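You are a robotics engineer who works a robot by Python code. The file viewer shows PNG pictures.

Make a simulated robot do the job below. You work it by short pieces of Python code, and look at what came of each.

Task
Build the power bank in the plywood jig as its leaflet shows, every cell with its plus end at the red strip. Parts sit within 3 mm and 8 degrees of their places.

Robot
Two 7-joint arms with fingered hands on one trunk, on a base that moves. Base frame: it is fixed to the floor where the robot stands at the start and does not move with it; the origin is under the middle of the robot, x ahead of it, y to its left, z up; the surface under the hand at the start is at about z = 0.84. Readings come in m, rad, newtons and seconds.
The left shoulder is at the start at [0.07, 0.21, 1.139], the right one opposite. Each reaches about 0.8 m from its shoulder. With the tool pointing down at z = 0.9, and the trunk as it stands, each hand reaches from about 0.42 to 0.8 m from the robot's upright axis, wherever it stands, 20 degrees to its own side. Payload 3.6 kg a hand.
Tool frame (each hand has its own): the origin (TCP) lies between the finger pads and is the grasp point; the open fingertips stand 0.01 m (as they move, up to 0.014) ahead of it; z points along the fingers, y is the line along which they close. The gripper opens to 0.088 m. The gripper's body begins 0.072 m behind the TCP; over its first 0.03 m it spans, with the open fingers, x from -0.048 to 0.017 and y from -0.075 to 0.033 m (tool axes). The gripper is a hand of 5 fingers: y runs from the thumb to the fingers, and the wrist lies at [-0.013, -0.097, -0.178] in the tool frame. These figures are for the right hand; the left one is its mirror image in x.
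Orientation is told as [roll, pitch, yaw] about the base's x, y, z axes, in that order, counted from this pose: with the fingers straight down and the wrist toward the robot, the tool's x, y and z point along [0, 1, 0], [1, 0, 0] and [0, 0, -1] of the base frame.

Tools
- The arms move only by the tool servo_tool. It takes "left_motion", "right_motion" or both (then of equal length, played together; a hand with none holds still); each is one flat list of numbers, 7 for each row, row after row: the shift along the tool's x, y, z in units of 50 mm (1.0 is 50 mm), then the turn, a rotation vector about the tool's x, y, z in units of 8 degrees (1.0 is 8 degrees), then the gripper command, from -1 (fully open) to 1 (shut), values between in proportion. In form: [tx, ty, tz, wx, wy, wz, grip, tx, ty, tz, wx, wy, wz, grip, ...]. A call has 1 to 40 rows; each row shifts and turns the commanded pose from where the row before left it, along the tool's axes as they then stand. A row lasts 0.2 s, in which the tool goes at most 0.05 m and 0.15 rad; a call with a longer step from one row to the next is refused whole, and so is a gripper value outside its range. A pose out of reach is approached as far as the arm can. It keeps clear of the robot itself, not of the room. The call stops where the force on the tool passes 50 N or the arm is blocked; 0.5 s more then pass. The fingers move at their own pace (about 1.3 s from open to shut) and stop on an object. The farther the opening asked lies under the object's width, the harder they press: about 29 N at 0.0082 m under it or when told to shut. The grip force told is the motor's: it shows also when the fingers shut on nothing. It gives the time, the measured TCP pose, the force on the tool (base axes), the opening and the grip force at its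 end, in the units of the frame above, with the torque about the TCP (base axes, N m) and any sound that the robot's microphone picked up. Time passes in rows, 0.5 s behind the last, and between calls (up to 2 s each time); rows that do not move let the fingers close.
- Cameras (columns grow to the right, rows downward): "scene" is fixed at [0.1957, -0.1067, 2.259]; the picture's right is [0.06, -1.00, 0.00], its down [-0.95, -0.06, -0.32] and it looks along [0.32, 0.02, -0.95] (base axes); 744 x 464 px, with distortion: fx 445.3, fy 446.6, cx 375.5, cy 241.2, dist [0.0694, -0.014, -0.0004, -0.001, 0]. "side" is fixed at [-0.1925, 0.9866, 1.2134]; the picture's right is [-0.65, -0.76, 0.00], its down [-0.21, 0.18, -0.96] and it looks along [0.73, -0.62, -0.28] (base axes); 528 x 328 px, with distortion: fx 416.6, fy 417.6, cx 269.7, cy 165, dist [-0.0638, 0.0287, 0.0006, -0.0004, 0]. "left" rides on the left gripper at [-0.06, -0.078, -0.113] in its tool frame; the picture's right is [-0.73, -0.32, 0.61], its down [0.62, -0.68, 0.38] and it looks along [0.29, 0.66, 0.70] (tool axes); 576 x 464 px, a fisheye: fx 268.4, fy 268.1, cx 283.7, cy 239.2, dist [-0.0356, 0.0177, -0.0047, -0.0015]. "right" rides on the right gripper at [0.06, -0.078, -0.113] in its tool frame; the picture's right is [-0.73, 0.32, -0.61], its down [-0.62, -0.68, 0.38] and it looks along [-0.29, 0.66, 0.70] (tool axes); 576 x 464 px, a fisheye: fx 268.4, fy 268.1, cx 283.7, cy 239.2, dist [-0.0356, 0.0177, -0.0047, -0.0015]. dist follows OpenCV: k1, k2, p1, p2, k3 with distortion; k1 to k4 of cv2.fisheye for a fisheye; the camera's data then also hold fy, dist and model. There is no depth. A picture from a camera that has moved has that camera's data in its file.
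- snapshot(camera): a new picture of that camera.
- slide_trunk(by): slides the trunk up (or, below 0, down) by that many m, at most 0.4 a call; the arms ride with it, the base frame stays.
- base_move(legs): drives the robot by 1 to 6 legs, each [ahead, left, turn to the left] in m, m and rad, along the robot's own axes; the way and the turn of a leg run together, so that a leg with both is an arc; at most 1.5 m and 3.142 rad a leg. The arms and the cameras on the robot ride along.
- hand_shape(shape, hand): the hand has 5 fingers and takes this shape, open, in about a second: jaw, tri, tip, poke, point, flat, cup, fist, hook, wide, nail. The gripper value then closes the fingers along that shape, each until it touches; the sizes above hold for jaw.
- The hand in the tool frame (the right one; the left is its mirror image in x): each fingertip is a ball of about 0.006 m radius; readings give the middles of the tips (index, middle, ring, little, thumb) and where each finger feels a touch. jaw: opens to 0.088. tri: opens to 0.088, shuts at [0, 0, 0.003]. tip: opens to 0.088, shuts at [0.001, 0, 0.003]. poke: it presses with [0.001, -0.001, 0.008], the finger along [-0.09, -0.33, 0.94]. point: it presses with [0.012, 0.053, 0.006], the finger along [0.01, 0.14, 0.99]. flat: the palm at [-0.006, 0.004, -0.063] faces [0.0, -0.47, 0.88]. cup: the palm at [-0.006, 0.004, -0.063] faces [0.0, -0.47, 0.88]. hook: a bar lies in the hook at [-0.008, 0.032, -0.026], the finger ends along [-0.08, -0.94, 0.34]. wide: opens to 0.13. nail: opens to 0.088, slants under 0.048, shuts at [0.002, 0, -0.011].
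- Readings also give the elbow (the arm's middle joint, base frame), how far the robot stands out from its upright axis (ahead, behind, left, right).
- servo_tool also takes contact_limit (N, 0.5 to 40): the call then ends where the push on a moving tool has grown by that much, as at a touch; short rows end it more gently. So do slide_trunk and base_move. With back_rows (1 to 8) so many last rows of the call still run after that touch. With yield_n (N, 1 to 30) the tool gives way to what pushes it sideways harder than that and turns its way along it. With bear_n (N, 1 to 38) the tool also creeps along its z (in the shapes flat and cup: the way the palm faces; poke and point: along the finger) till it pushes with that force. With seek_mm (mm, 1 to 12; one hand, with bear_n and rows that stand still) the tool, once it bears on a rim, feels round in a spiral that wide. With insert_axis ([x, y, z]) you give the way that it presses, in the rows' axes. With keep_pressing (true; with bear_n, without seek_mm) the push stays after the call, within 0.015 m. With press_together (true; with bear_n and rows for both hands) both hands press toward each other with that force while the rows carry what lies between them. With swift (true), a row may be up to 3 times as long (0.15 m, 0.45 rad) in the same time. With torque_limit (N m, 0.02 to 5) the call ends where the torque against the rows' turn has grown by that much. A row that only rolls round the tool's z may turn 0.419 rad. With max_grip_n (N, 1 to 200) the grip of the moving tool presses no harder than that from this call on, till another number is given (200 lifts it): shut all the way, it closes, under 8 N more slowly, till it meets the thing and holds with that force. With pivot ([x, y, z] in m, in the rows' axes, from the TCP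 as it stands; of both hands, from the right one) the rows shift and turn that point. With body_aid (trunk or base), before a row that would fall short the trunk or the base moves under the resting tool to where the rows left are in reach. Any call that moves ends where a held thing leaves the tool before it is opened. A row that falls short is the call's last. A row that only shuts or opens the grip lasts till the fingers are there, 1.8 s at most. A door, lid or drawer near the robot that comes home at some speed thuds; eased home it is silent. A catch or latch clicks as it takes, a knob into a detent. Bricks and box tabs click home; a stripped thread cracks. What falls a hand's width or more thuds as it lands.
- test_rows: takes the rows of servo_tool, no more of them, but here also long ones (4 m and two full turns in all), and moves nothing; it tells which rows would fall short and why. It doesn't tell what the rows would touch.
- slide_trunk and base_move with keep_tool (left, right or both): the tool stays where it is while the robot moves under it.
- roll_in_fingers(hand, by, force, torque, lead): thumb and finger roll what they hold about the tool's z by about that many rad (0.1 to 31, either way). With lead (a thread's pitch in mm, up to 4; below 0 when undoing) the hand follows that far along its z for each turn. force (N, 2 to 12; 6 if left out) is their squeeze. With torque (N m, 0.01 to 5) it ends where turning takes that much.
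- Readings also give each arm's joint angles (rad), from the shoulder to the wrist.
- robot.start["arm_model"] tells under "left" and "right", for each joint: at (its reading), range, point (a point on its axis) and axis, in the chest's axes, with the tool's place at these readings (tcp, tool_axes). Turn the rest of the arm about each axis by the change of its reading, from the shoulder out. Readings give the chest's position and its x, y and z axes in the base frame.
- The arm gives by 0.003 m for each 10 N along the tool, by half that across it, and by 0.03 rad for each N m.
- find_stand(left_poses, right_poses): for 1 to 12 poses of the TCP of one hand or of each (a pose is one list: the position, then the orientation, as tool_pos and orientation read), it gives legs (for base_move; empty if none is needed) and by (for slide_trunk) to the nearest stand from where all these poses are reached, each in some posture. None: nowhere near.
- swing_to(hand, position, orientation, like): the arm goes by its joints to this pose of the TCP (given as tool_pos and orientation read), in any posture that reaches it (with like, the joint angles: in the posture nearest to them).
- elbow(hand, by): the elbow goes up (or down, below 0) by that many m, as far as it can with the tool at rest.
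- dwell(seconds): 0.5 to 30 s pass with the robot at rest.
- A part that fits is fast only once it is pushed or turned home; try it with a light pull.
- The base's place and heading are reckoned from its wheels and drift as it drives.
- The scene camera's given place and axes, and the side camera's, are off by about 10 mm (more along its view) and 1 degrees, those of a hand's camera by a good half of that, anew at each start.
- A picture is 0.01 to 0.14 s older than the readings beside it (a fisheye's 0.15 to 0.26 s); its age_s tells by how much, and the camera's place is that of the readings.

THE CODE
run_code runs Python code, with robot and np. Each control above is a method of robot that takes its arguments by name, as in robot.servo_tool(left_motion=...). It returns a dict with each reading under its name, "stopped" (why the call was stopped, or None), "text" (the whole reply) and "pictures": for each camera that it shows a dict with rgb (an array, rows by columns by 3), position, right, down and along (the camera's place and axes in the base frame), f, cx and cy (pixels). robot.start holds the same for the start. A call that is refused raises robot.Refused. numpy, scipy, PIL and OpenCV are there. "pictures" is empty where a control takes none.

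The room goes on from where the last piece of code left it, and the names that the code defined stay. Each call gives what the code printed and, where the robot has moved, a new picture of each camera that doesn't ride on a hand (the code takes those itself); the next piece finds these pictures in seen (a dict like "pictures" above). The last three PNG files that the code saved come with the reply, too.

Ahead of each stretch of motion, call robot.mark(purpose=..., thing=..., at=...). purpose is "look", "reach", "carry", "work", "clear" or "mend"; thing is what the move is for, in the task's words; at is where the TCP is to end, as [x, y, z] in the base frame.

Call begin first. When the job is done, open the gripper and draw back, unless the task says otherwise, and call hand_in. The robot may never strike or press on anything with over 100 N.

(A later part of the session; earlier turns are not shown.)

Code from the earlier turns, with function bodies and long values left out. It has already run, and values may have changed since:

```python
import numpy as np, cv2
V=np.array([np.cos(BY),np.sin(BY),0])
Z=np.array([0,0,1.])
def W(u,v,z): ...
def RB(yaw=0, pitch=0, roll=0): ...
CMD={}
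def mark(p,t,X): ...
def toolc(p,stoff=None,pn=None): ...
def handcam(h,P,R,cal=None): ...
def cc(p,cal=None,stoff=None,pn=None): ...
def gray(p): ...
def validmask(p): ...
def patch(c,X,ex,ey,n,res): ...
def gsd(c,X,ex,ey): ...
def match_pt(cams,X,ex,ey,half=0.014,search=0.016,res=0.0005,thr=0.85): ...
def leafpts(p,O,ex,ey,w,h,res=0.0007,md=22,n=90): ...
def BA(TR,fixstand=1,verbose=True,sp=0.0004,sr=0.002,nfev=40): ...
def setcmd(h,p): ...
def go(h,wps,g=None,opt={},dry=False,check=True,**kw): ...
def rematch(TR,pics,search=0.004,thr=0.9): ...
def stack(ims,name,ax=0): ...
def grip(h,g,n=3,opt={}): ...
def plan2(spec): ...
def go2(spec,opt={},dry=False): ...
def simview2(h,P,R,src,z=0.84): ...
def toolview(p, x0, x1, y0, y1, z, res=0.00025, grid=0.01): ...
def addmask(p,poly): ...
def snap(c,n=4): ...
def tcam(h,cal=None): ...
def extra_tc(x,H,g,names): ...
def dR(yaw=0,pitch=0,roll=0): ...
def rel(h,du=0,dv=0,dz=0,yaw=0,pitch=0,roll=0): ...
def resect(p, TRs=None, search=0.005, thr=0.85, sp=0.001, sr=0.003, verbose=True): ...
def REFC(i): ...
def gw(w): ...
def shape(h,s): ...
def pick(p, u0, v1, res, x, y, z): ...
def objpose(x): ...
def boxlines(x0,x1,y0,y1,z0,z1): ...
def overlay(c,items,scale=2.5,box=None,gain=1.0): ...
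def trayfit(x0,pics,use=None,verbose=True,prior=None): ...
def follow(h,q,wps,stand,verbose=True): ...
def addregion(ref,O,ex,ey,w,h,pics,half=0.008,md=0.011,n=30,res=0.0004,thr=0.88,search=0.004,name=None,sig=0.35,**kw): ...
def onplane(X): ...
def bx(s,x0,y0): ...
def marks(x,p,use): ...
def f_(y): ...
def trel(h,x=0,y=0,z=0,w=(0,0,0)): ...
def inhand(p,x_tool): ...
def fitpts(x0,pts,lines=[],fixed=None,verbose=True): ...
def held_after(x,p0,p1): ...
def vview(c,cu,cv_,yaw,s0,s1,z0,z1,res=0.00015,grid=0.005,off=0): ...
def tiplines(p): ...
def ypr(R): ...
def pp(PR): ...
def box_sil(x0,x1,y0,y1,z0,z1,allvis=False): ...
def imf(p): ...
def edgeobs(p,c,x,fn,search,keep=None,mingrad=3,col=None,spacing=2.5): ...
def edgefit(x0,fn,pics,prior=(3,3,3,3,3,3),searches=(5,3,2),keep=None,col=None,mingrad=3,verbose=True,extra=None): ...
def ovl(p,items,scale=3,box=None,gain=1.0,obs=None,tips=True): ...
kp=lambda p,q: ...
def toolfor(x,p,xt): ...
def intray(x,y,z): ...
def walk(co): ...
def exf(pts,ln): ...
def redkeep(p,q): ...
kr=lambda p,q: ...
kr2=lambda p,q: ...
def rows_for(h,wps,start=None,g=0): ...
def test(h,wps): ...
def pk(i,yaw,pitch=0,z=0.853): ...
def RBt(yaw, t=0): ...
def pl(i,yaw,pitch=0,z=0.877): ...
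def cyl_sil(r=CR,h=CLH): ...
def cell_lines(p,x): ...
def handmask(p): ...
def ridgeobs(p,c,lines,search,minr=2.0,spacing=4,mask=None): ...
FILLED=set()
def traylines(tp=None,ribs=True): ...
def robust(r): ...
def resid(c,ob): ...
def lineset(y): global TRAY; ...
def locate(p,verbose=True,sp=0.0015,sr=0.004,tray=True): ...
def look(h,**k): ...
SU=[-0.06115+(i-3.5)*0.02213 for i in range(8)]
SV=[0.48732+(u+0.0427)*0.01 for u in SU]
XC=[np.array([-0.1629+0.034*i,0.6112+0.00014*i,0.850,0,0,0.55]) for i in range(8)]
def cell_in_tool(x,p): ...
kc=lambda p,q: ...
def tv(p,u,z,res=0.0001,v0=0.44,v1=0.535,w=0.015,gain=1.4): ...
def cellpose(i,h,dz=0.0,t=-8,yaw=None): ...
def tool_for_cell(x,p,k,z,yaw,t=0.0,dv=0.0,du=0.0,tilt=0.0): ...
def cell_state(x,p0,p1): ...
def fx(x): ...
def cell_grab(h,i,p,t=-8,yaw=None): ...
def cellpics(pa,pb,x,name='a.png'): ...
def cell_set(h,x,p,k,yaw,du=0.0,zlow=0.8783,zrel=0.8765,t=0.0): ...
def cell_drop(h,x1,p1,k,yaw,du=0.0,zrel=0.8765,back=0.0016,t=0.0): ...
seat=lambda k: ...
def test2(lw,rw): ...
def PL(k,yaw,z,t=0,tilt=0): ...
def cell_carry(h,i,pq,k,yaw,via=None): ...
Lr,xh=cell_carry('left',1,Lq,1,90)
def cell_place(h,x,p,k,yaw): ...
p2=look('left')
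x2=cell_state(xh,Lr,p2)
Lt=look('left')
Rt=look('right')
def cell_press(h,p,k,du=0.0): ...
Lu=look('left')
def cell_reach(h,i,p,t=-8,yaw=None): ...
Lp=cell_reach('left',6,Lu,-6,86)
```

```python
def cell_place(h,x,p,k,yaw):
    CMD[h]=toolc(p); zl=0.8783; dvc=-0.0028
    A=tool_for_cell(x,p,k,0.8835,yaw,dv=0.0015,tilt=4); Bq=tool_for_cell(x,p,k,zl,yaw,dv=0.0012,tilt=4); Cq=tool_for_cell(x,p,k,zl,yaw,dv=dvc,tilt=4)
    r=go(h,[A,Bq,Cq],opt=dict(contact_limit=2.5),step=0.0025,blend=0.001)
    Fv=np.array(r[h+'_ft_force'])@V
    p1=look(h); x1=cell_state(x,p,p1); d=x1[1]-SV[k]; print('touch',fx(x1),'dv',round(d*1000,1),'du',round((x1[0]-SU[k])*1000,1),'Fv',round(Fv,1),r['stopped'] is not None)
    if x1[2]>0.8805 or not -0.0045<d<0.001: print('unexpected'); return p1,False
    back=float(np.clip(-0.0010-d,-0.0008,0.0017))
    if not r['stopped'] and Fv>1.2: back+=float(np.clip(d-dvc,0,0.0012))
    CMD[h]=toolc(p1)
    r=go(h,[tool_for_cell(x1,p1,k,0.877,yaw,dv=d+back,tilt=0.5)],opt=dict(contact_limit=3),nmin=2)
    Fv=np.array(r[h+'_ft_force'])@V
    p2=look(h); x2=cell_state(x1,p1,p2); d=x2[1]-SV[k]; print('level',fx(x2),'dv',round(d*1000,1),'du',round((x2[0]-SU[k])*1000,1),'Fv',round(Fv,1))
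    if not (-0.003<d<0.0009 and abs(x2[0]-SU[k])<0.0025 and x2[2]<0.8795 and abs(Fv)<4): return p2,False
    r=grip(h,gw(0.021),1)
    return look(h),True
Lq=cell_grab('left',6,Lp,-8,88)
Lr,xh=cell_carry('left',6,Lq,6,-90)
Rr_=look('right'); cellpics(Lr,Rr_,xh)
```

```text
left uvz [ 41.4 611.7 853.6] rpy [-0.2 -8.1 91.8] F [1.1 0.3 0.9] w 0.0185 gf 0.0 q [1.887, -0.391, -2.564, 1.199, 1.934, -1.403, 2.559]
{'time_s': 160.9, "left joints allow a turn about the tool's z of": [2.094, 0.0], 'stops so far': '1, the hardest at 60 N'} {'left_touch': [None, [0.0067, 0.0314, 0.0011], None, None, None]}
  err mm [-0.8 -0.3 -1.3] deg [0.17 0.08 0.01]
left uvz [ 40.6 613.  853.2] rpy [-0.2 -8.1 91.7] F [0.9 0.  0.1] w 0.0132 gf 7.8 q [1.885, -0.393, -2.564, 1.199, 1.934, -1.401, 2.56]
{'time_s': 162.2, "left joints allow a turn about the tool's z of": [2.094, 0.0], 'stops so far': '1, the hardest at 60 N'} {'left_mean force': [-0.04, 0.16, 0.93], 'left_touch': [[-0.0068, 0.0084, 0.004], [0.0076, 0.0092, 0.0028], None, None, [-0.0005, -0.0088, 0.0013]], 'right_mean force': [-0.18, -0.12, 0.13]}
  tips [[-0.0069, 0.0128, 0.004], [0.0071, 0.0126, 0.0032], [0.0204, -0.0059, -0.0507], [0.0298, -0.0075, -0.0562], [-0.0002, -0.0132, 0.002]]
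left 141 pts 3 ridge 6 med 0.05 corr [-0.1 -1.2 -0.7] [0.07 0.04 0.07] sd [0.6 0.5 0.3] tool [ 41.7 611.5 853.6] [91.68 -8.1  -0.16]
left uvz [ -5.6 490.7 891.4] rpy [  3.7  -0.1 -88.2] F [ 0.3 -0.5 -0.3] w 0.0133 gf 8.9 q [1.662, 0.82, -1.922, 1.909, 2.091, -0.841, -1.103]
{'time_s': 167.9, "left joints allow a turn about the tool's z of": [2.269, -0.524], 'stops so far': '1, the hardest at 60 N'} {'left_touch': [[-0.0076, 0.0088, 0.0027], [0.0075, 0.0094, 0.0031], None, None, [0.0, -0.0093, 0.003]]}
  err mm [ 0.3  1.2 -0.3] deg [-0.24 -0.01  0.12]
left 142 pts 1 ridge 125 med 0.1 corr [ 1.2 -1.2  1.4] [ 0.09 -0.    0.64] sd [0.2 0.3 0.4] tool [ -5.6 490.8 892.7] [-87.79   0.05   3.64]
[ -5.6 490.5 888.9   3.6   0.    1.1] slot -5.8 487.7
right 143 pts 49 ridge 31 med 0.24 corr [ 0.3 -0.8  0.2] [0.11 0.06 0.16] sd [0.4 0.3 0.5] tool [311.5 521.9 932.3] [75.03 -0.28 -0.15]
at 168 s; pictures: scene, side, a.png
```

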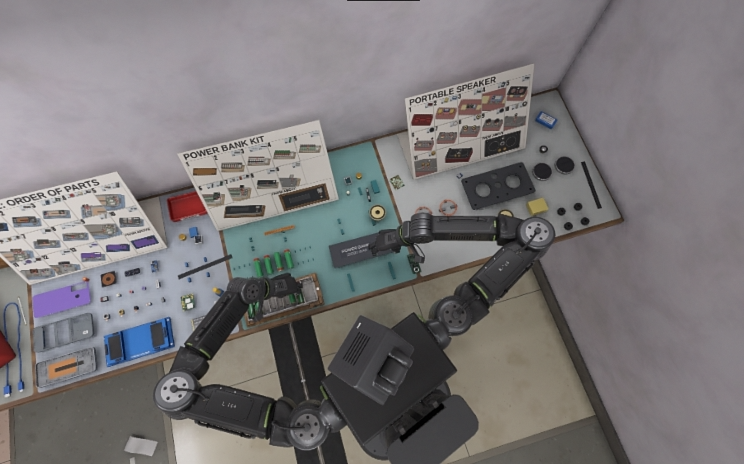

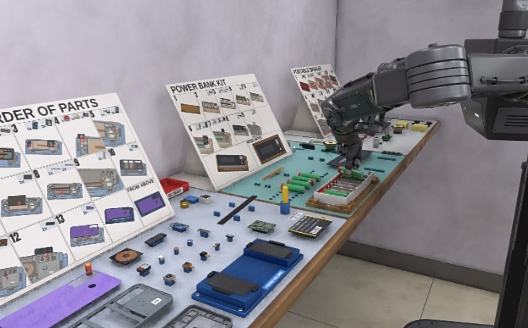

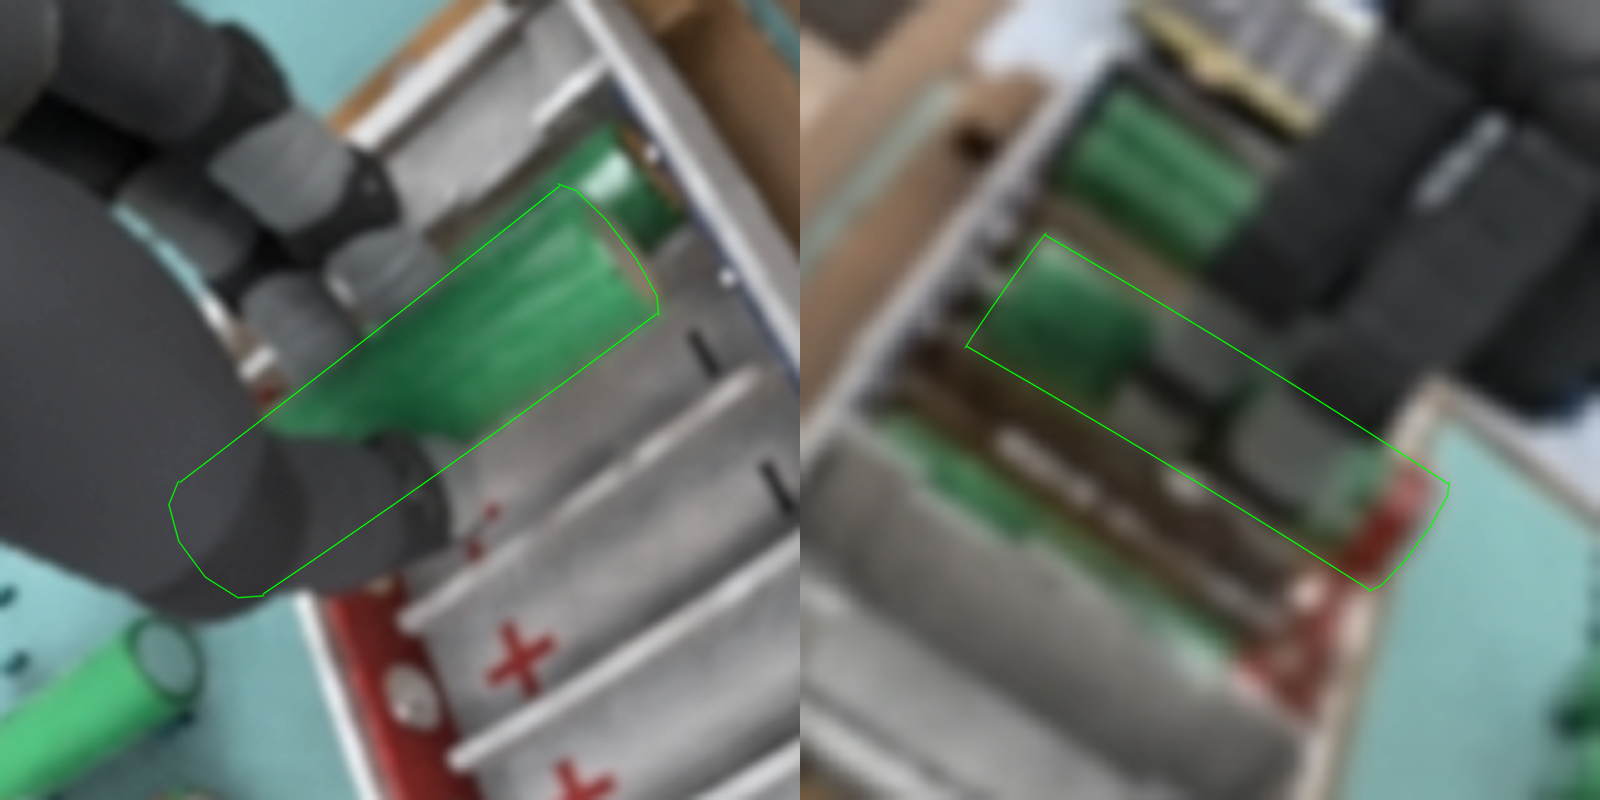

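```python
Lt,ok=cell_place('left',xh,Lr,6,-90)
Rt=look('right'); cellpics(Lt,Rt,seat(6)); print(ok)
```

```text
left uvz [ -6.  486.6 881. ] rpy [  4.2  -0.1 -88.5] F [ 0.6  1.8 -0.3] w 0.0133 gf 7.9 q [1.644, 0.829, -1.936, 1.92, 2.073, -0.817, -1.121]
{'time_s': 169.6, "left joints allow a turn about the tool's z of": [2.443, -0.524], 'stops so far': '1, the hardest at 60 N'} {'left_touch': [[-0.0067, 0.0093, 0.0033], [0.0068, 0.009, 0.0031], None, None, [0.0006, -0.009, 0.003]]}
  err mm [-0.1  1.4 -1. ] deg [ 0.27  0.07 -0.22]
left 144 pts 9 ridge 172 med 0.08 corr [ 2.3 -1.4 -0.2] [ 0.14 -0.    0.16] sd [0.1 0.1 0.3] tool [ -5.7 487.3 881.2] [-88.67  -0.01   4.24]
touch [ -5.6 487.  877.5   4.2   0.    0.2] dv -0.7 du 0.2 Fv 1.8 False
left uvz [ -5.5 486.9 880.5] rpy [  0.3  -0.5 -88.2] F [-0.1  2.  -0.1] w 0.0133 gf 8.3 q [1.641, 0.796, -1.943, 1.869, 2.133, -0.857, -1.127]
{'time_s': 170.5, "left joints allow a turn about the tool's z of": [2.269, -0.524], 'stops so far': '1, the hardest at 60 N'} {'left_touch': [[-0.0069, 0.0093, 0.0025], [0.0065, 0.0095, 0.0028], None, None, [0.0014, -0.0084, 0.0029]]}
  err mm [ 0.4 -1.5 -0.2] deg [-0.11 -0.45  0.12]
left 145 pts 8 ridge 169 med 0.12 corr [ 1.1 -1.5  1.1] [ 0.11 -0.32  0.1 ] sd [0.1 0.1 0.3] tool [ -5.7 486.5 882.1] [-88.25  -0.41   0.65]
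level [ -5.6 486.  878.4   0.7   0.    0.6] dv -1.7 du 0.3 Fv 2.0
left uvz [ -5.5 486.6 880.8] rpy [  0.3  -0.3 -88.1] F [ 0.1 -0.3  0.1] w 0.0208 gf 0.0 q [1.641, 0.796, -1.944, 1.869, 2.133, -0.857, -1.126]
{'time_s': 172.0, "left joints allow a turn about the tool's z of": [2.269, -0.524], 'stops so far': '1, the hardest at 60 N'} {'left_mean force': [0.19, 0.09, -0.17], 'right_mean force': [-0.08, -0.18, -0.05]}
  tips [[-0.0065, 0.016, 0.0035], [0.0075, 0.0166, 0.003], [0.0212, -0.0047, -0.0476], [0.0314, -0.0055, -0.0537], [-0.0008, -0.0172, 0.0031]]
left 146 pts 8 ridge 172 med 0.1 corr [ 1.4 -1.5  0.1] [ 0.21 -0.1   0.23] sd [0.1 0.1 0.3] tool [ -5.5 486.3 881.4] [-88.11  -0.21   0.45]
right 147 pts 49 ridge 32 med 0.29 corr [ 0.1 -0.9  0.2] [0.11 0.04 0.15] sd [0.4 0.3 0.5] tool [311.5 521.7 932.3] [75.03 -0.28 -0.16]
True
at 172 s; pictures: scene, side, a.png
```

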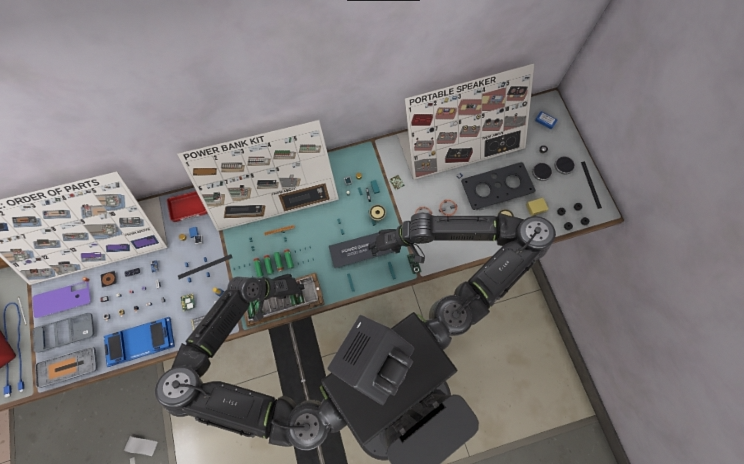

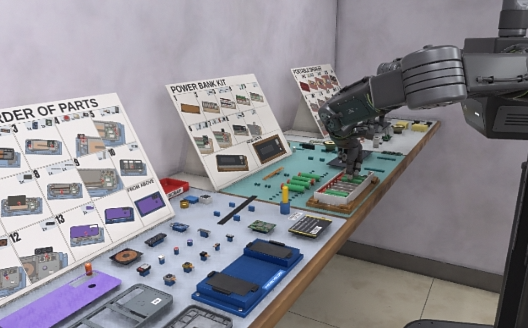

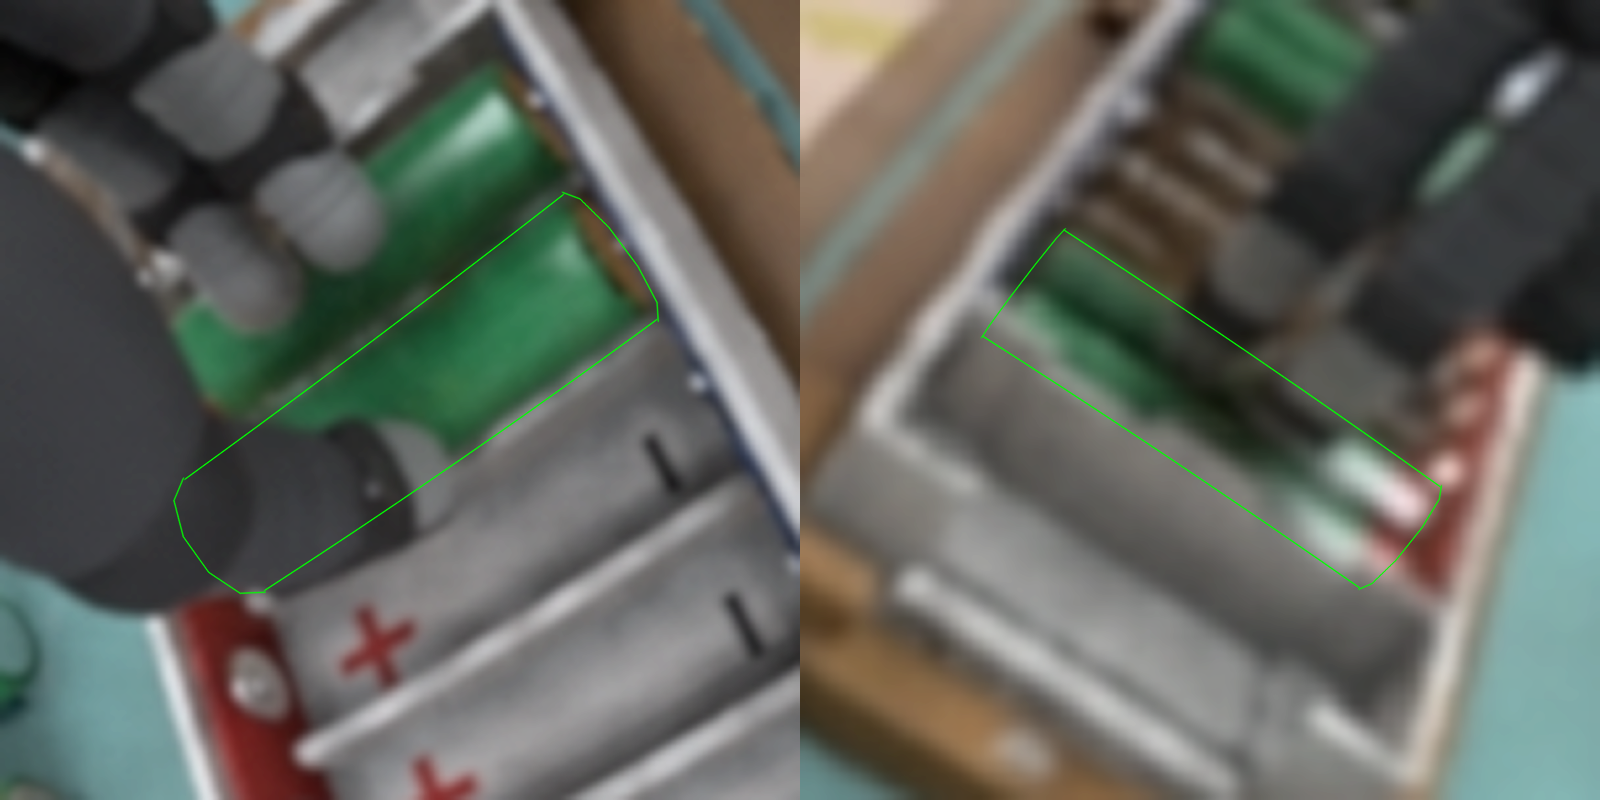

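```python
r=cell_press('left',Lt,6)
Lu=look('left')
if r.get('heard')=='snap':
    Lp=cell_reach('left',2,Lu)
    cellpics(Lp,None,XC[2],'b.png')
    Lq=cell_grab('left',2,Lp)
    Lr,xh=cell_carry('left',2,Lq,2,-90)
    Rr_=look('right'); cellpics(Lr,Rr_,xh)
```

```text
left uvz [ -7.  488.  884.8] rpy [  0.3  -0.3 -88.1] F [-0.2 -0.3 -0.2] w 0.0082 gf 2.3 q [1.646, 0.798, -1.937, 1.864, 2.14, -0.869, -1.126]
{'time_s': 173.1, "left joints allow a turn about the tool's z of": [2.094, -0.524], 'stops so far': '1, the hardest at 60 N'} {}
  err mm [-1.2  0.3 -0.7] deg [-0.16 -0.14  0.04]
STOPPED stopped in row 5 (left hand): the force on the tool changed by as much as was asked; the commanded pose now lies on the row's line, as far along as the tool got
left uvz [ -5.2 488.8 879.2] rpy [  0.4  -0.4 -88. ] F [ 0.9 -0.8  6.4] w 0.0035 gf 0.0 q [1.627, 0.794, -1.934, 1.859, 2.129, -0.86, -1.131]
{'time_s': 174.8, "left joints allow a turn about the tool's z of": [2.269, -0.524], 'heard': 'snap', 'stops so far': '1, the hardest at 60 N', 'stopped in row 5 (left hand)': "the force on the tool changed by as much as was asked; the commanded pose now lies on the row's line, as far along as the tool got"} {'left_touch': [None, [0.0095, 0.0041, 0.0086], None, None, None]}
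  err mm [0.6 1.1 7.2] deg [-0.05 -0.19  0.1 ]
HEARD snap
left 148 pts 8 ridge 170 med 0.08 corr [ 1.9 -1.1 -0.9] [ 0.15 -0.17  0.19] sd [0.1 0.1 0.3] tool [ -5.4 487.4 878.3] [-88.16  -0.26   0.6 ]
left uvz [-96.6 612.4 866.2] rpy [ -0.1  -8.  -86.6] F [ 1.1 -0.5 -0.3] w 0.0217 gf 0.1 q [1.408, 0.525, -1.689, 0.944, 2.386, -1.297, -1.644]
{'time_s': 176.8, "left joints allow a turn about the tool's z of": [0.175, -1.222], 'stops so far': '1, the hardest at 60 N'} {}
  err mm [-0.6  1.  -2.7] deg [-0.12  0.03 -0.34]
left 149 pts 8 ridge 187 med 0.13 corr [ 0.1 -0.2  2.3] [0.06 0.23 0.17] sd [0.1 0.1 0.2] tool [-97.1 612.3 869. ] [-86.6   -7.83  -0.3 ]
aim (array([-96. , 611.4, 868.9]), array([-86.25,  -8.  ,  -0.  ]))
left uvz [-96.1 610.2 852.5] rpy [  0.3  -8.  -86.1] F [-0.9 -1.1  0.2] w 0.0214 gf 0.2 q [1.407, 0.525, -1.728, 0.948, 2.416, -1.262, -1.669]
{'time_s': 178.2, "left joints allow a turn about the tool's z of": [0.175, -1.047], 'stops so far': '1, the hardest at 60 N'} {'left_touch': [None, [0.0056, 0.0313, 0.0009], None, None, None]}
  err mm [-0.1 -1.2 -2.4] deg [ 0.28 -0.    0.23]
left uvz [-95.  610.9 852.5] rpy [  0.2  -8.  -86.1] F [ 2.3 -0.2  1.3] w 0.0144 gf 7.6 q [1.405, 0.525, -1.728, 0.946, 2.416, -1.26, -1.669]
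{'time_s': 179.7, "left joints allow a turn about the tool's z of": [0.175, -1.047], 'stops so far': '1, the hardest at 60 N'} {'left_mean force': [0.42, -1.31, 0.84], 'left_touch': [[-0.0078, 0.0082, 0.0041], [0.0078, 0.0091, 0.0053], None, None, [-0.0002, -0.0086, 0.0026]], 'right_mean force': [-0.19, 0.06, -0.08]}
  tips [[-0.0081, 0.013, 0.0028], [0.0065, 0.0125, 0.003], [0.0202, -0.0066, -0.0521], [0.0298, -0.0057, -0.057], [0.0005, -0.0146, 0.0023]]
left 150 pts 9 ridge 191 med 0.18 corr [ 2.5 -0.2  1. ] [-0.03  0.02  0.03] sd [0.1 0.2 0.2] tool [-95.5 611.8 854. ] [-86.14  -7.89   0.18]
left uvz [-94.7 488.7 891.9] rpy [  4.5  -0.9 -85.9] F [ 0.6 -0.4 -1.2] w 0.0145 gf 8.1 q [1.588, 1.0, -1.831, 1.796, 2.155, -0.998, -1.328]
{'time_s': 182.1, "left joints allow a turn about the tool's z of": [2.094, -0.698], 'stops so far': '1, the hardest at 60 N'} {'left_touch': [[-0.0073, 0.0079, 0.0039], [0.0073, 0.0085, 0.0045], None, None, [-0.0002, -0.0097, 0.0033]]}
  err mm [-0.2  0.3 -0.2] deg [-0.03 -0.5   0.27]
left 151 pts 3 ridge 109 med 0.1 corr [ 1.9 -0.9 -0.3] [ 0.23 -0.06  0.21] sd [0.1 0.1 0.3] tool [-94.4 487.9 891.7] [-85.99  -0.54   4.61]
[-94.3 487.8 887.7   4.    0.    0.8] slot -94.3 486.8
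right 152 pts 49 ridge 40 med 0.29 corr [ 0.2 -0.6 -0.5] [0.1  0.04 0.15] sd [0.4 0.3 0.5] tool [311.1 521.8 931.8] [75.02 -0.26 -0.17]
at 182 s; pictures: scene, side, b.png, a.png
```

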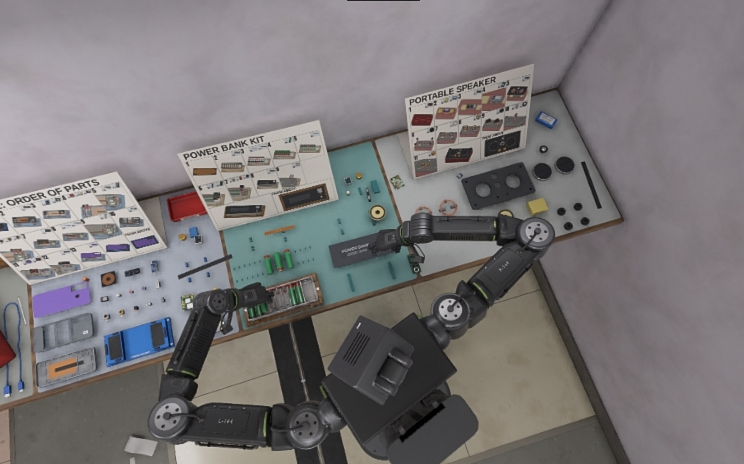

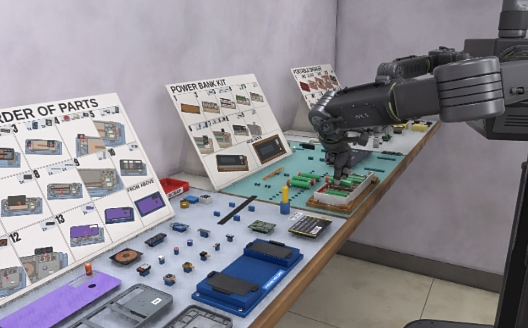

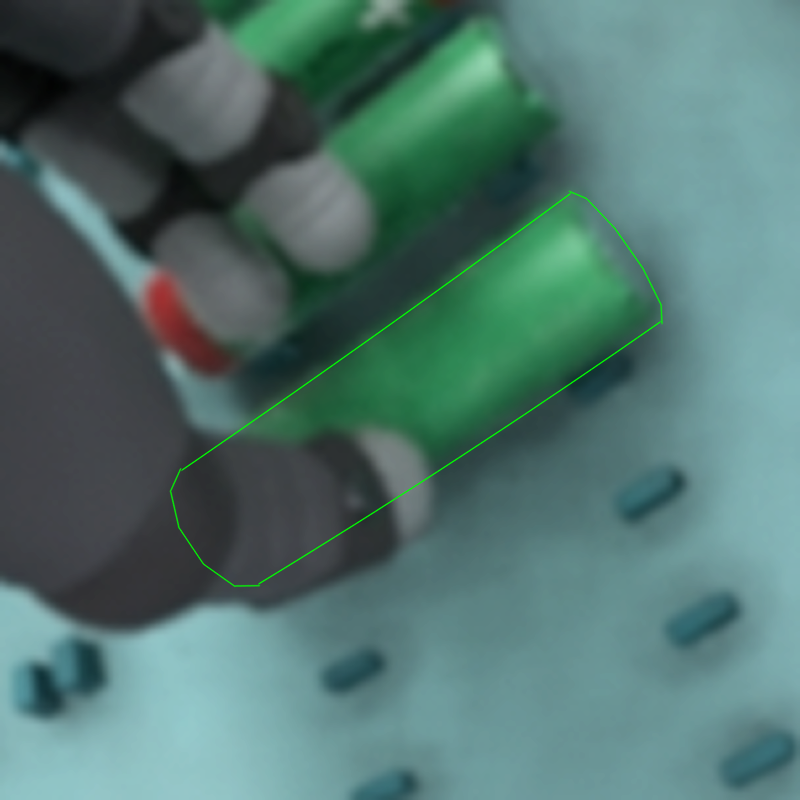

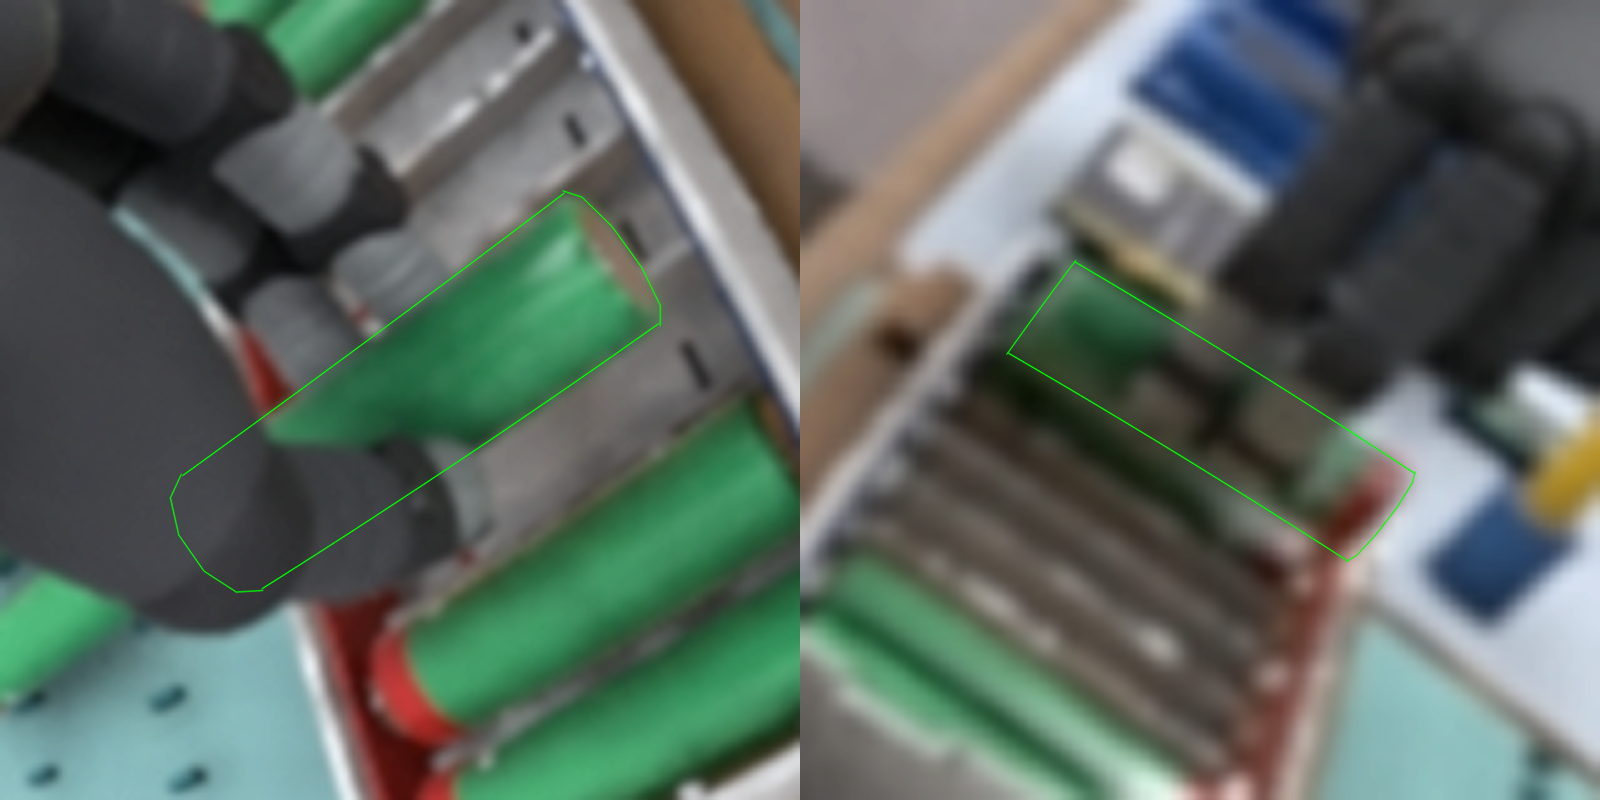

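```python
def cellpose(i,h,dz=0.0,t=-8,yaw=None):
    if yaw is None: yaw=-90 if h=='left' else 90
    R=RB(yaw+0.55+(3.2 if h=='left' else -3.2),t); O=W(*XC[i][:3])
    return (O+Z*(dz+0.0008)-R@np.array([0,0.0004,0.0050]),R)
Lt,ok=cell_place('left',xh,Lr,2,-90)
Rt=look('right'); cellpics(Lt,Rt,seat(2)); print(ok)
```

```text
left uvz [-93.6 485.9 882.8] rpy [  4.6  -0.3 -85.9] F [0.9 1.8 0.5] w 0.0146 gf 8.3 q [1.573, 1.007, -1.838, 1.806, 2.135, -0.981, -1.332]
{'time_s': 183.9, "left joints allow a turn about the tool's z of": [2.094, -0.698], 'stops so far': '1, the hardest at 60 N'} {'left_touch': [[-0.007, 0.0079, 0.0035], [0.0076, 0.0088, 0.0046], None, None, [0.0002, -0.0101, 0.0029]]}
  err mm [0.8 1.8 0.4] deg [0.04 0.02 0.21]
left 153 pts 1 ridge 112 med 0.13 corr [ 2.4 -1.   1.1] [ 0.21 -0.06  0.16] sd [0.1 0.1 0.3] tool [-95.2 484.9 883.7] [-86.06  -0.07   4.71]
touch [-95.1 484.8 879.7   4.1   0.    0.7] dv -2.0 du -0.8 Fv 1.8 False
left uvz [-94.9 485.7 878.5] rpy [  0.9  -0.5 -86.3] F [-0.3  0.5 -0.5] w 0.0146 gf 7.7 q [1.562, 0.963, -1.834, 1.744, 2.171, -1.038, -1.33]
{'time_s': 184.9, "left joints allow a turn about the tool's z of": [1.396, -0.873], 'stops so far': '1, the hardest at 60 N'} {'left_touch': [[-0.0071, 0.0078, 0.0042], [0.0081, 0.0088, 0.0038], None, None, [0.0004, -0.0106, 0.0023]]}
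  err mm [-0.5 -1.2 -2.6] deg [-0.22 -0.47 -0.15]
left 154 pts 5 ridge 111 med 0.14 corr [ 0.2 -1.5  0.6] [ 0.3  -0.29  0.18] sd [0.1 0.1 0.3] tool [-94.6 485.6 880.6] [-86.29  -0.31   1.24]
level [-94.5 485.3 876.5   0.6   0.    0.4] dv -1.5 du -0.1 Fv 0.5
left uvz [-94.7 486.  878.8] rpy [  1.   -0.5 -86.3] F [ 0.3 -0.2 -0.3] w 0.0197 gf 0.1 q [1.562, 0.963, -1.834, 1.744, 2.171, -1.038, -1.33]
{'time_s': 185.8, "left joints allow a turn about the tool's z of": [1.396, -0.873], 'stops so far': '1, the hardest at 60 N'} {'left_mean force': [0.4, -0.34, 0.06], 'left_touch': [None, None, None, None, [-0.0022, -0.0192, 0.0103]], 'right_mean force': [0.15, 0.32, 0.06]}
  tips [[-0.0079, 0.0146, 0.0027], [0.008, 0.016, 0.0036], [0.0211, -0.0037, -0.0549], [0.0305, -0.005, -0.0586], [0.0009, -0.0155, 0.0021]]
left 155 pts 5 ridge 115 med 0.13 corr [ 0.7 -1.2 -0.1] [ 0.22 -0.13  0.14] sd [0.1 0.1 0.3] tool [-94.5 486.5 880.2] [-86.31  -0.29   1.11]
right 156 pts 50 ridge 40 med 0.27 corr [ 0.1 -0.8  0.1] [0.13 0.03 0.16] sd [0.4 0.3 0.5] tool [311.3 521.7 932.2] [75.02 -0.28 -0.17]
True
at 186 s; pictures: scene, side, a.png
```

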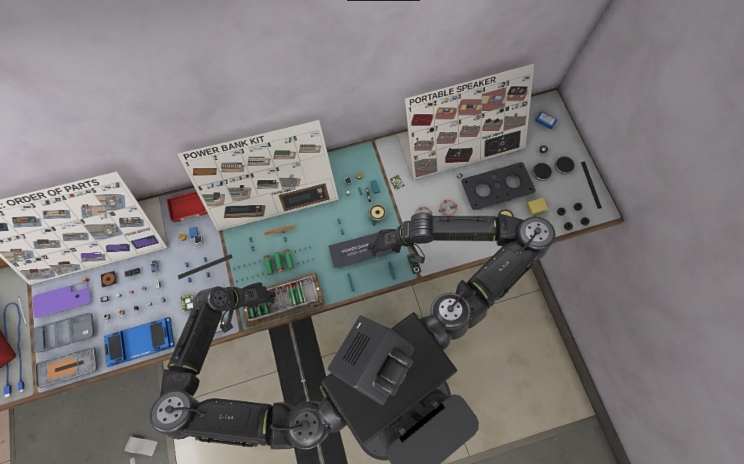

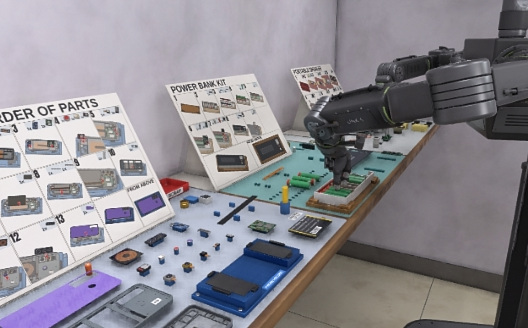

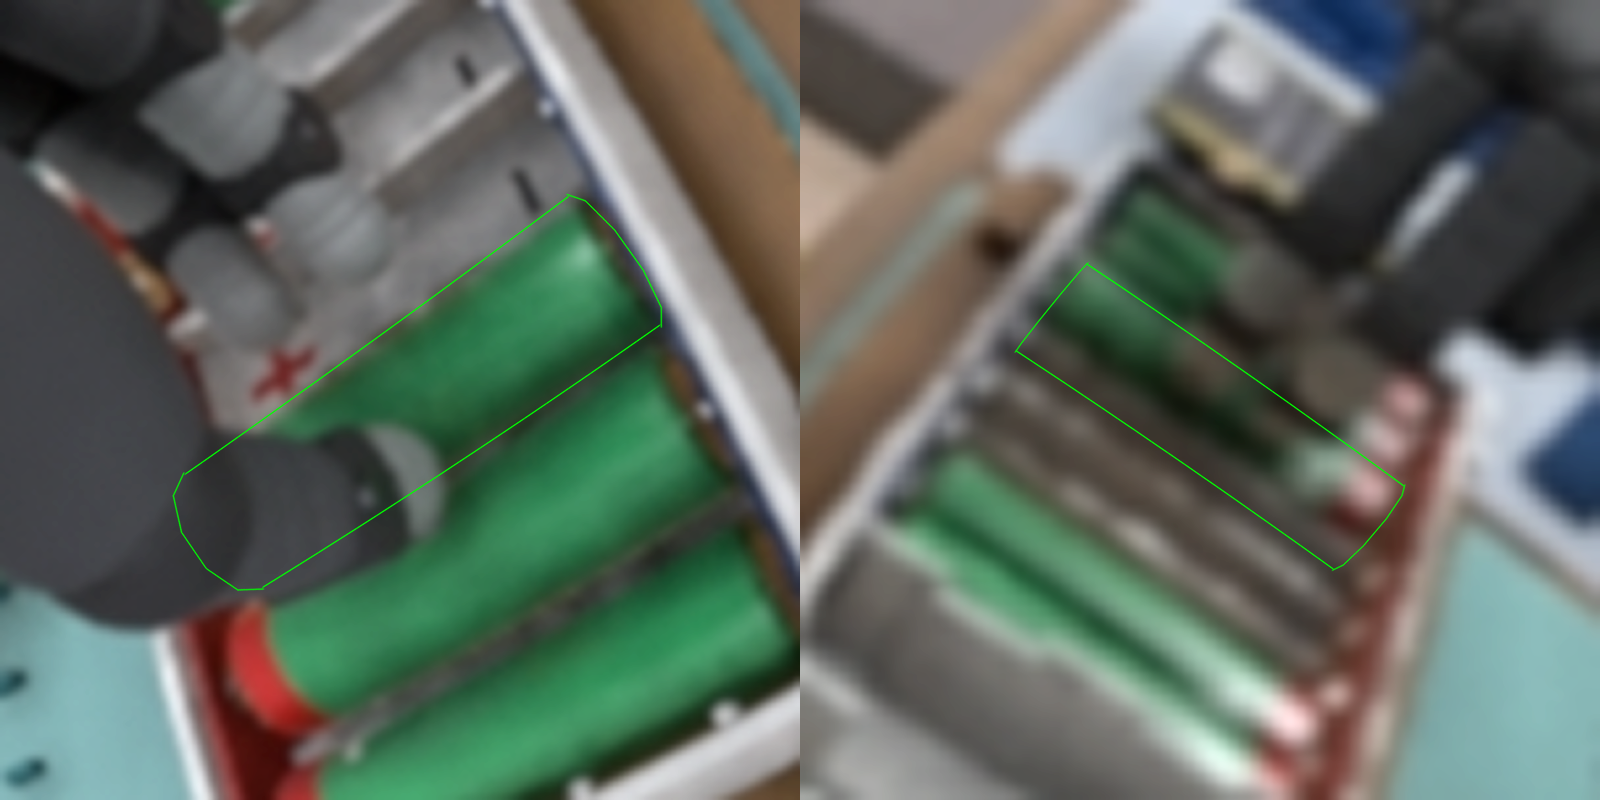

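```python
r=cell_press('left',Lt,2)
Lu=look('left')
if r.get('heard')=='snap':
    Lp=cell_reach('left',3,Lu)
    Lq=cell_grab('left',3,Lp)
    Lr,xh=cell_carry('left',3,Lq,3,-90)
    Rr_=look('right'); cellpics(Lr,Rr_,xh)
```

```text
left uvz [-94.6 486.6 885.4] rpy [  1.   -0.5 -86.2] F [ 0.1 -0.8  0.2] w 0.0065 gf 0.6 q [1.571, 0.967, -1.829, 1.749, 2.171, -1.045, -1.321]
{'time_s': 186.9, "left joints allow a turn about the tool's z of": [1.396, -3.665], 'stops so far': '1, the hardest at 60 N'} {}
  err mm [-0.2 -0.2 -0.1] deg [-0.13 -0.23  0.08]
STOPPED stopped in row 5 (left hand): the force on the tool changed by as much as was asked; the commanded pose now lies on the row's line, as far along as the tool got
left uvz [-94.1 487.5 876.4] rpy [  1.2  -0.6 -86.2] F [ 0.8 -0.3  2.4] w 0.0018 gf 0.1 q [1.55, 0.963, -1.824, 1.744, 2.164, -1.033, -1.33]
{'time_s': 188.6, "left joints allow a turn about the tool's z of": [1.571, -3.665], 'heard': 'snap', 'stops so far': '1, the hardest at 60 N', 'stopped in row 5 (left hand)': "the force on the tool changed by as much as was asked; the commanded pose now lies on the row's line, as far along as the tool got"} {'left_touch': [None, [0.0104, 0.0053, 0.0102], None, None, [0.0004, -0.0052, 0.0083]]}
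  err mm [0.2 0.7 4.4] deg [ 0.11 -0.33  0.14]
HEARD snap
left 157 pts 4 ridge 114 med 0.12 corr [ 0.2 -0.1 -0.1] [ 0.2  -0.13  0.16] sd [0.1 0.1 0.3] tool [-93.5 486.6 877.8] [-86.32  -0.39   1.36]
left uvz [-63.4 611.  867.4] rpy [ -0.5  -7.8 -86.4] F [ 0.7  0.3 -0.2] w 0.0182 gf 0.0 q [1.395, 0.525, -1.655, 1.058, 2.33, -1.23, -1.541]
{'time_s': 190.6, "left joints allow a turn about the tool's z of": [0.175, -1.047], 'stops so far': '1, the hardest at 60 N'} {}
  err mm [-1.4 -0.5 -2.3] deg [-0.52  0.17 -0.23]
left 158 pts 4 ridge 180 med 0.08 corr [ 1.2 -0.5  2.5] [0.04 0.22 0.2 ] sd [0.1 0.1 0.2] tool [-62.9 610.5 869.4] [-86.41  -7.7   -0.77]
aim (array([-62. , 611.5, 869.7]), array([-86.25,  -8.  ,  -0.  ]))
left uvz [-62.6 613.2 852.6] rpy [  0.2  -8.  -86.1] F [-0.8  0.2  0.9] w 0.0182 gf 0.1 q [1.367, 0.517, -1.646, 1.04, 2.321, -1.208, -1.564]
{'time_s': 192.0, "left joints allow a turn about the tool's z of": [0.349, -1.047], 'stops so far': '1, the hardest at 60 N'} {'left_touch': [None, [0.0073, 0.0315, 0.001], None, None, None]}
  err mm [-0.7  1.7 -3.1] deg [0.17 0.05 0.21]
left uvz [-62.6 613.1 852.1] rpy [  0.2  -8.  -86.1] F [-0.6 -0.2 -0.4] w 0.0118 gf 8.3 q [1.365, 0.515, -1.646, 1.04, 2.32, -1.208, -1.564]
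{'time_s': 193.3, "left joints allow a turn about the tool's z of": [0.349, -1.047], 'stops so far': '1, the hardest at 60 N'} {'left_mean force': [-0.15, -0.04, 0.24], 'left_touch': [[-0.0082, 0.0091, 0.0043], [0.0067, 0.0086, 0.0025], None, None, [-0.0002, -0.0091, 0.0032]], 'right_mean force': [-0.16, 0.08, -0.03]}
  tips [[-0.0079, 0.012, 0.0046], [0.0066, 0.0132, 0.0035], [0.0213, -0.0055, -0.0508], [0.0304, -0.007, -0.0558], [0.0002, -0.0131, 0.003]]
left 159 pts 4 ridge 181 med 0.09 corr [1.3 0.6 1.1] [ 0.03 -0.02  0.16] sd [0.1 0.1 0.2] tool [-61.2 612.9 854.2] [-86.16  -7.92   0.14]
left uvz [-72.4 490.6 892.5] rpy [  4.9  -0.5 -85.8] F [0.2 0.6 0. ] w 0.0119 gf 8.1 q [1.522, 0.981, -1.731, 1.845, 2.07, -0.998, -1.22]
{'time_s': 195.3, "left joints allow a turn about the tool's z of": [2.269, -3.491], 'stops so far': '1, the hardest at 60 N'} {'left_touch': [[-0.0064, 0.0094, 0.004], [0.0069, 0.0087, 0.0029], None, None, [0.0001, -0.009, 0.0029]]}
  err mm [-0.4  1.1  0.2] deg [ 0.33 -0.14  0.35]
left 160 pts 1 ridge 123 med 0.12 corr [ 1.  -0.5 -1. ] [ 0.39 -0.14  0.21] sd [0.1 0.1 0.3] tool [-71.7 490.6 893. ] [-85.82  -0.23   5.1 ]
[-72.  489.6 888.7   4.5   0.    0.9] slot -72.2 487.0
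right 161 pts 49 ridge 36 med 0.24 corr [-0.2 -0.8  0.2] [0.14 0.04 0.16] sd [0.4 0.3 0.5] tool [311.1 521.5 932.4] [75.02 -0.3  -0.16]
at 195 s; pictures: scene, side, a.png
```

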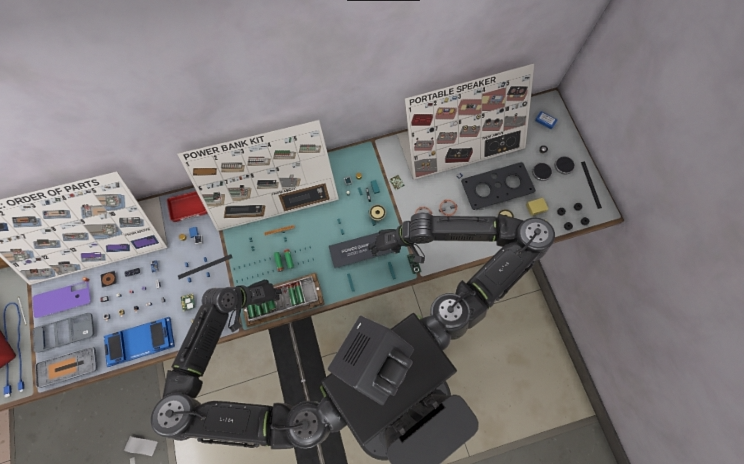

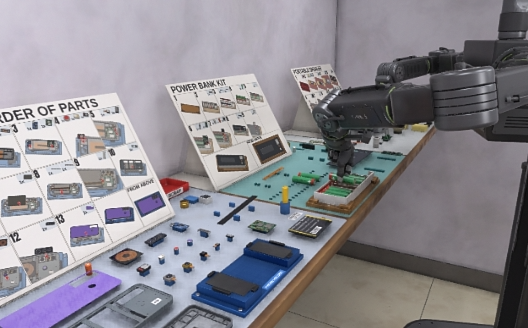

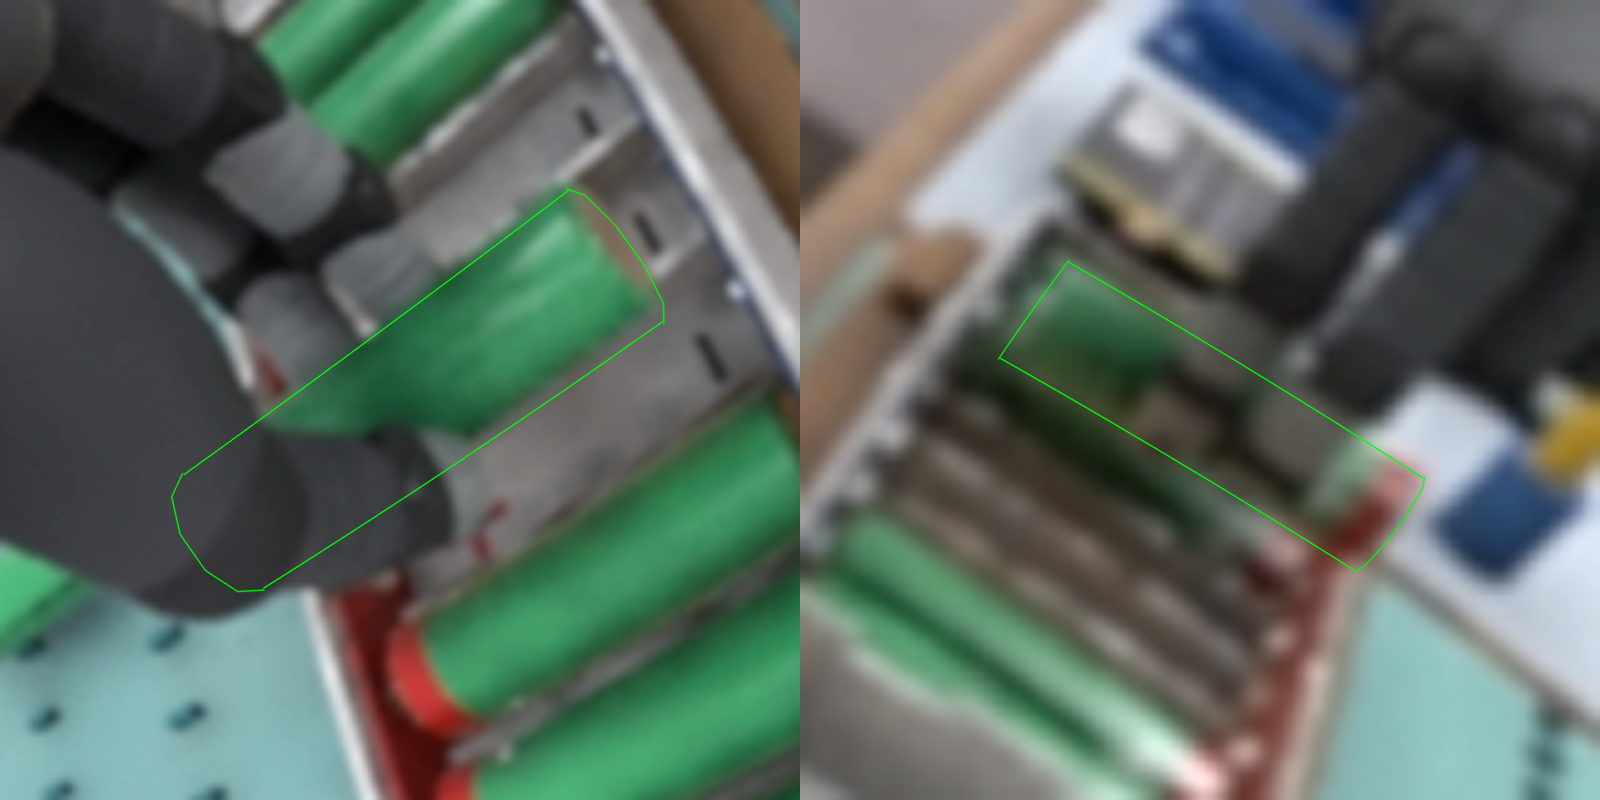

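```python
xh2=xh.copy(); xh2[1]+=0.0006; xh2[0]+=0.0006
Lt,ok=cell_place('left',xh2,Lr,3,-90)
Rt=look('right'); cellpics(Lt,Rt,seat(3)); print(ok)
```

```text
STOPPED stopped in row 7 (left hand): the force on the tool changed by as much as was asked; the commanded pose now lies on the row's line, as far along as the tool got
left uvz [-71.4 486.9 882.6] rpy [  4.   -0.7 -86.2] F [ 1.   0.7 -0.3] w 0.0126 gf 8.2 q [1.524, 0.977, -1.763, 1.834, 2.091, -0.99, -1.248]
{'time_s': 197.3, "left joints allow a turn about the tool's z of": [2.269, -3.491], 'stops so far': '1, the hardest at 60 N', 'stopped in row 7 (left hand)': "the force on the tool changed by as much as was asked; the commanded pose now lies on the row's line, as far along as the tool got"} {'left_touch': [[-0.0068, 0.0085, 0.0041], [0.0069, 0.0092, 0.003], None, None, [0.0004, -0.0087, 0.0034]]}
  err mm [ 1.2  2.2 -0. ] deg [-0.57 -0.43 -0.  ]
left 162 pts 6 ridge 125 med 0.14 corr [ 0.1 -1.4 -0.3] [ 0.42 -0.22  0.19] sd [0.1 0.1 0.2] tool [-72.  485.8 882.6] [-86.25  -0.62   4.28]
touch [-71.7 485.4 878.3   3.7   0.    0.5] dv -1.6 du 0.5 Fv 0.7 True
left uvz [-73.4 487.  879.9] rpy [  0.9  -0.4 -86.2] F [ 1.4  0.8 -0.5] w 0.013 gf 8.2 q [1.524, 0.948, -1.766, 1.792, 2.11, -1.033, -1.234]
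{'time_s': 198.3, "left joints allow a turn about the tool's z of": [1.92, -3.665], 'stops so far': '1, the hardest at 60 N'} {'left_touch': [[-0.007, 0.0089, 0.0045], [0.0074, 0.0089, 0.0034], None, None, [0.0005, -0.0092, 0.003]]}
  err mm [-0.8  0.3 -1.4] deg [-0.13 -0.35 -0.07]
left 163 pts 7 ridge 125 med 0.14 corr [ 0.3 -1.8 -1. ] [ 0.29 -0.34  0.19] sd [0.1 0.1 0.3] tool [-72.7 486.8 880.6] [-86.26  -0.18   1.48]
level [-72.3 486.1 876.3   0.9   0.    0.5] dv -0.9 du -0.1 Fv 0.8
left uvz [-73.5 486.9 880.3] rpy [  0.9  -0.4 -86.1] F [-0.1 -0.8 -0.2] w 0.0181 gf 0.1 q [1.525, 0.946, -1.766, 1.792, 2.11, -1.035, -1.234]
{'time_s': 199.7, "left joints allow a turn about the tool's z of": [1.92, -3.665], 'stops so far': '1, the hardest at 60 N'} {'left_mean force': [0.42, -0.17, -0.2], 'left_touch': [None, None, None, None, [-0.0019, -0.0188, 0.0097]], 'right_mean force': [0.0, -0.13, -0.02]}
  tips [[-0.0071, 0.0174, 0.0047], [0.0071, 0.0158, 0.0035], [0.0208, -0.0039, -0.0558], [0.0306, -0.004, -0.0592], [-0.0002, -0.017, 0.0032]]
left 164 pts 6 ridge 125 med 0.13 corr [ 0.3 -1.5 -0.8] [ 0.35 -0.19  0.16] sd [0.1 0.1 0.2] tool [-73.  486.8 881.1] [-86.27  -0.03   1.35]
right 165 pts 50 ridge 41 med 0.22 corr [ 0.2 -0.8  0.1] [0.13 0.04 0.16] sd [0.4 0.3 0.5] tool [311.3 521.8 932.2] [75.03 -0.29 -0.16]
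True
at 200 s; pictures: scene, side, a.png
```

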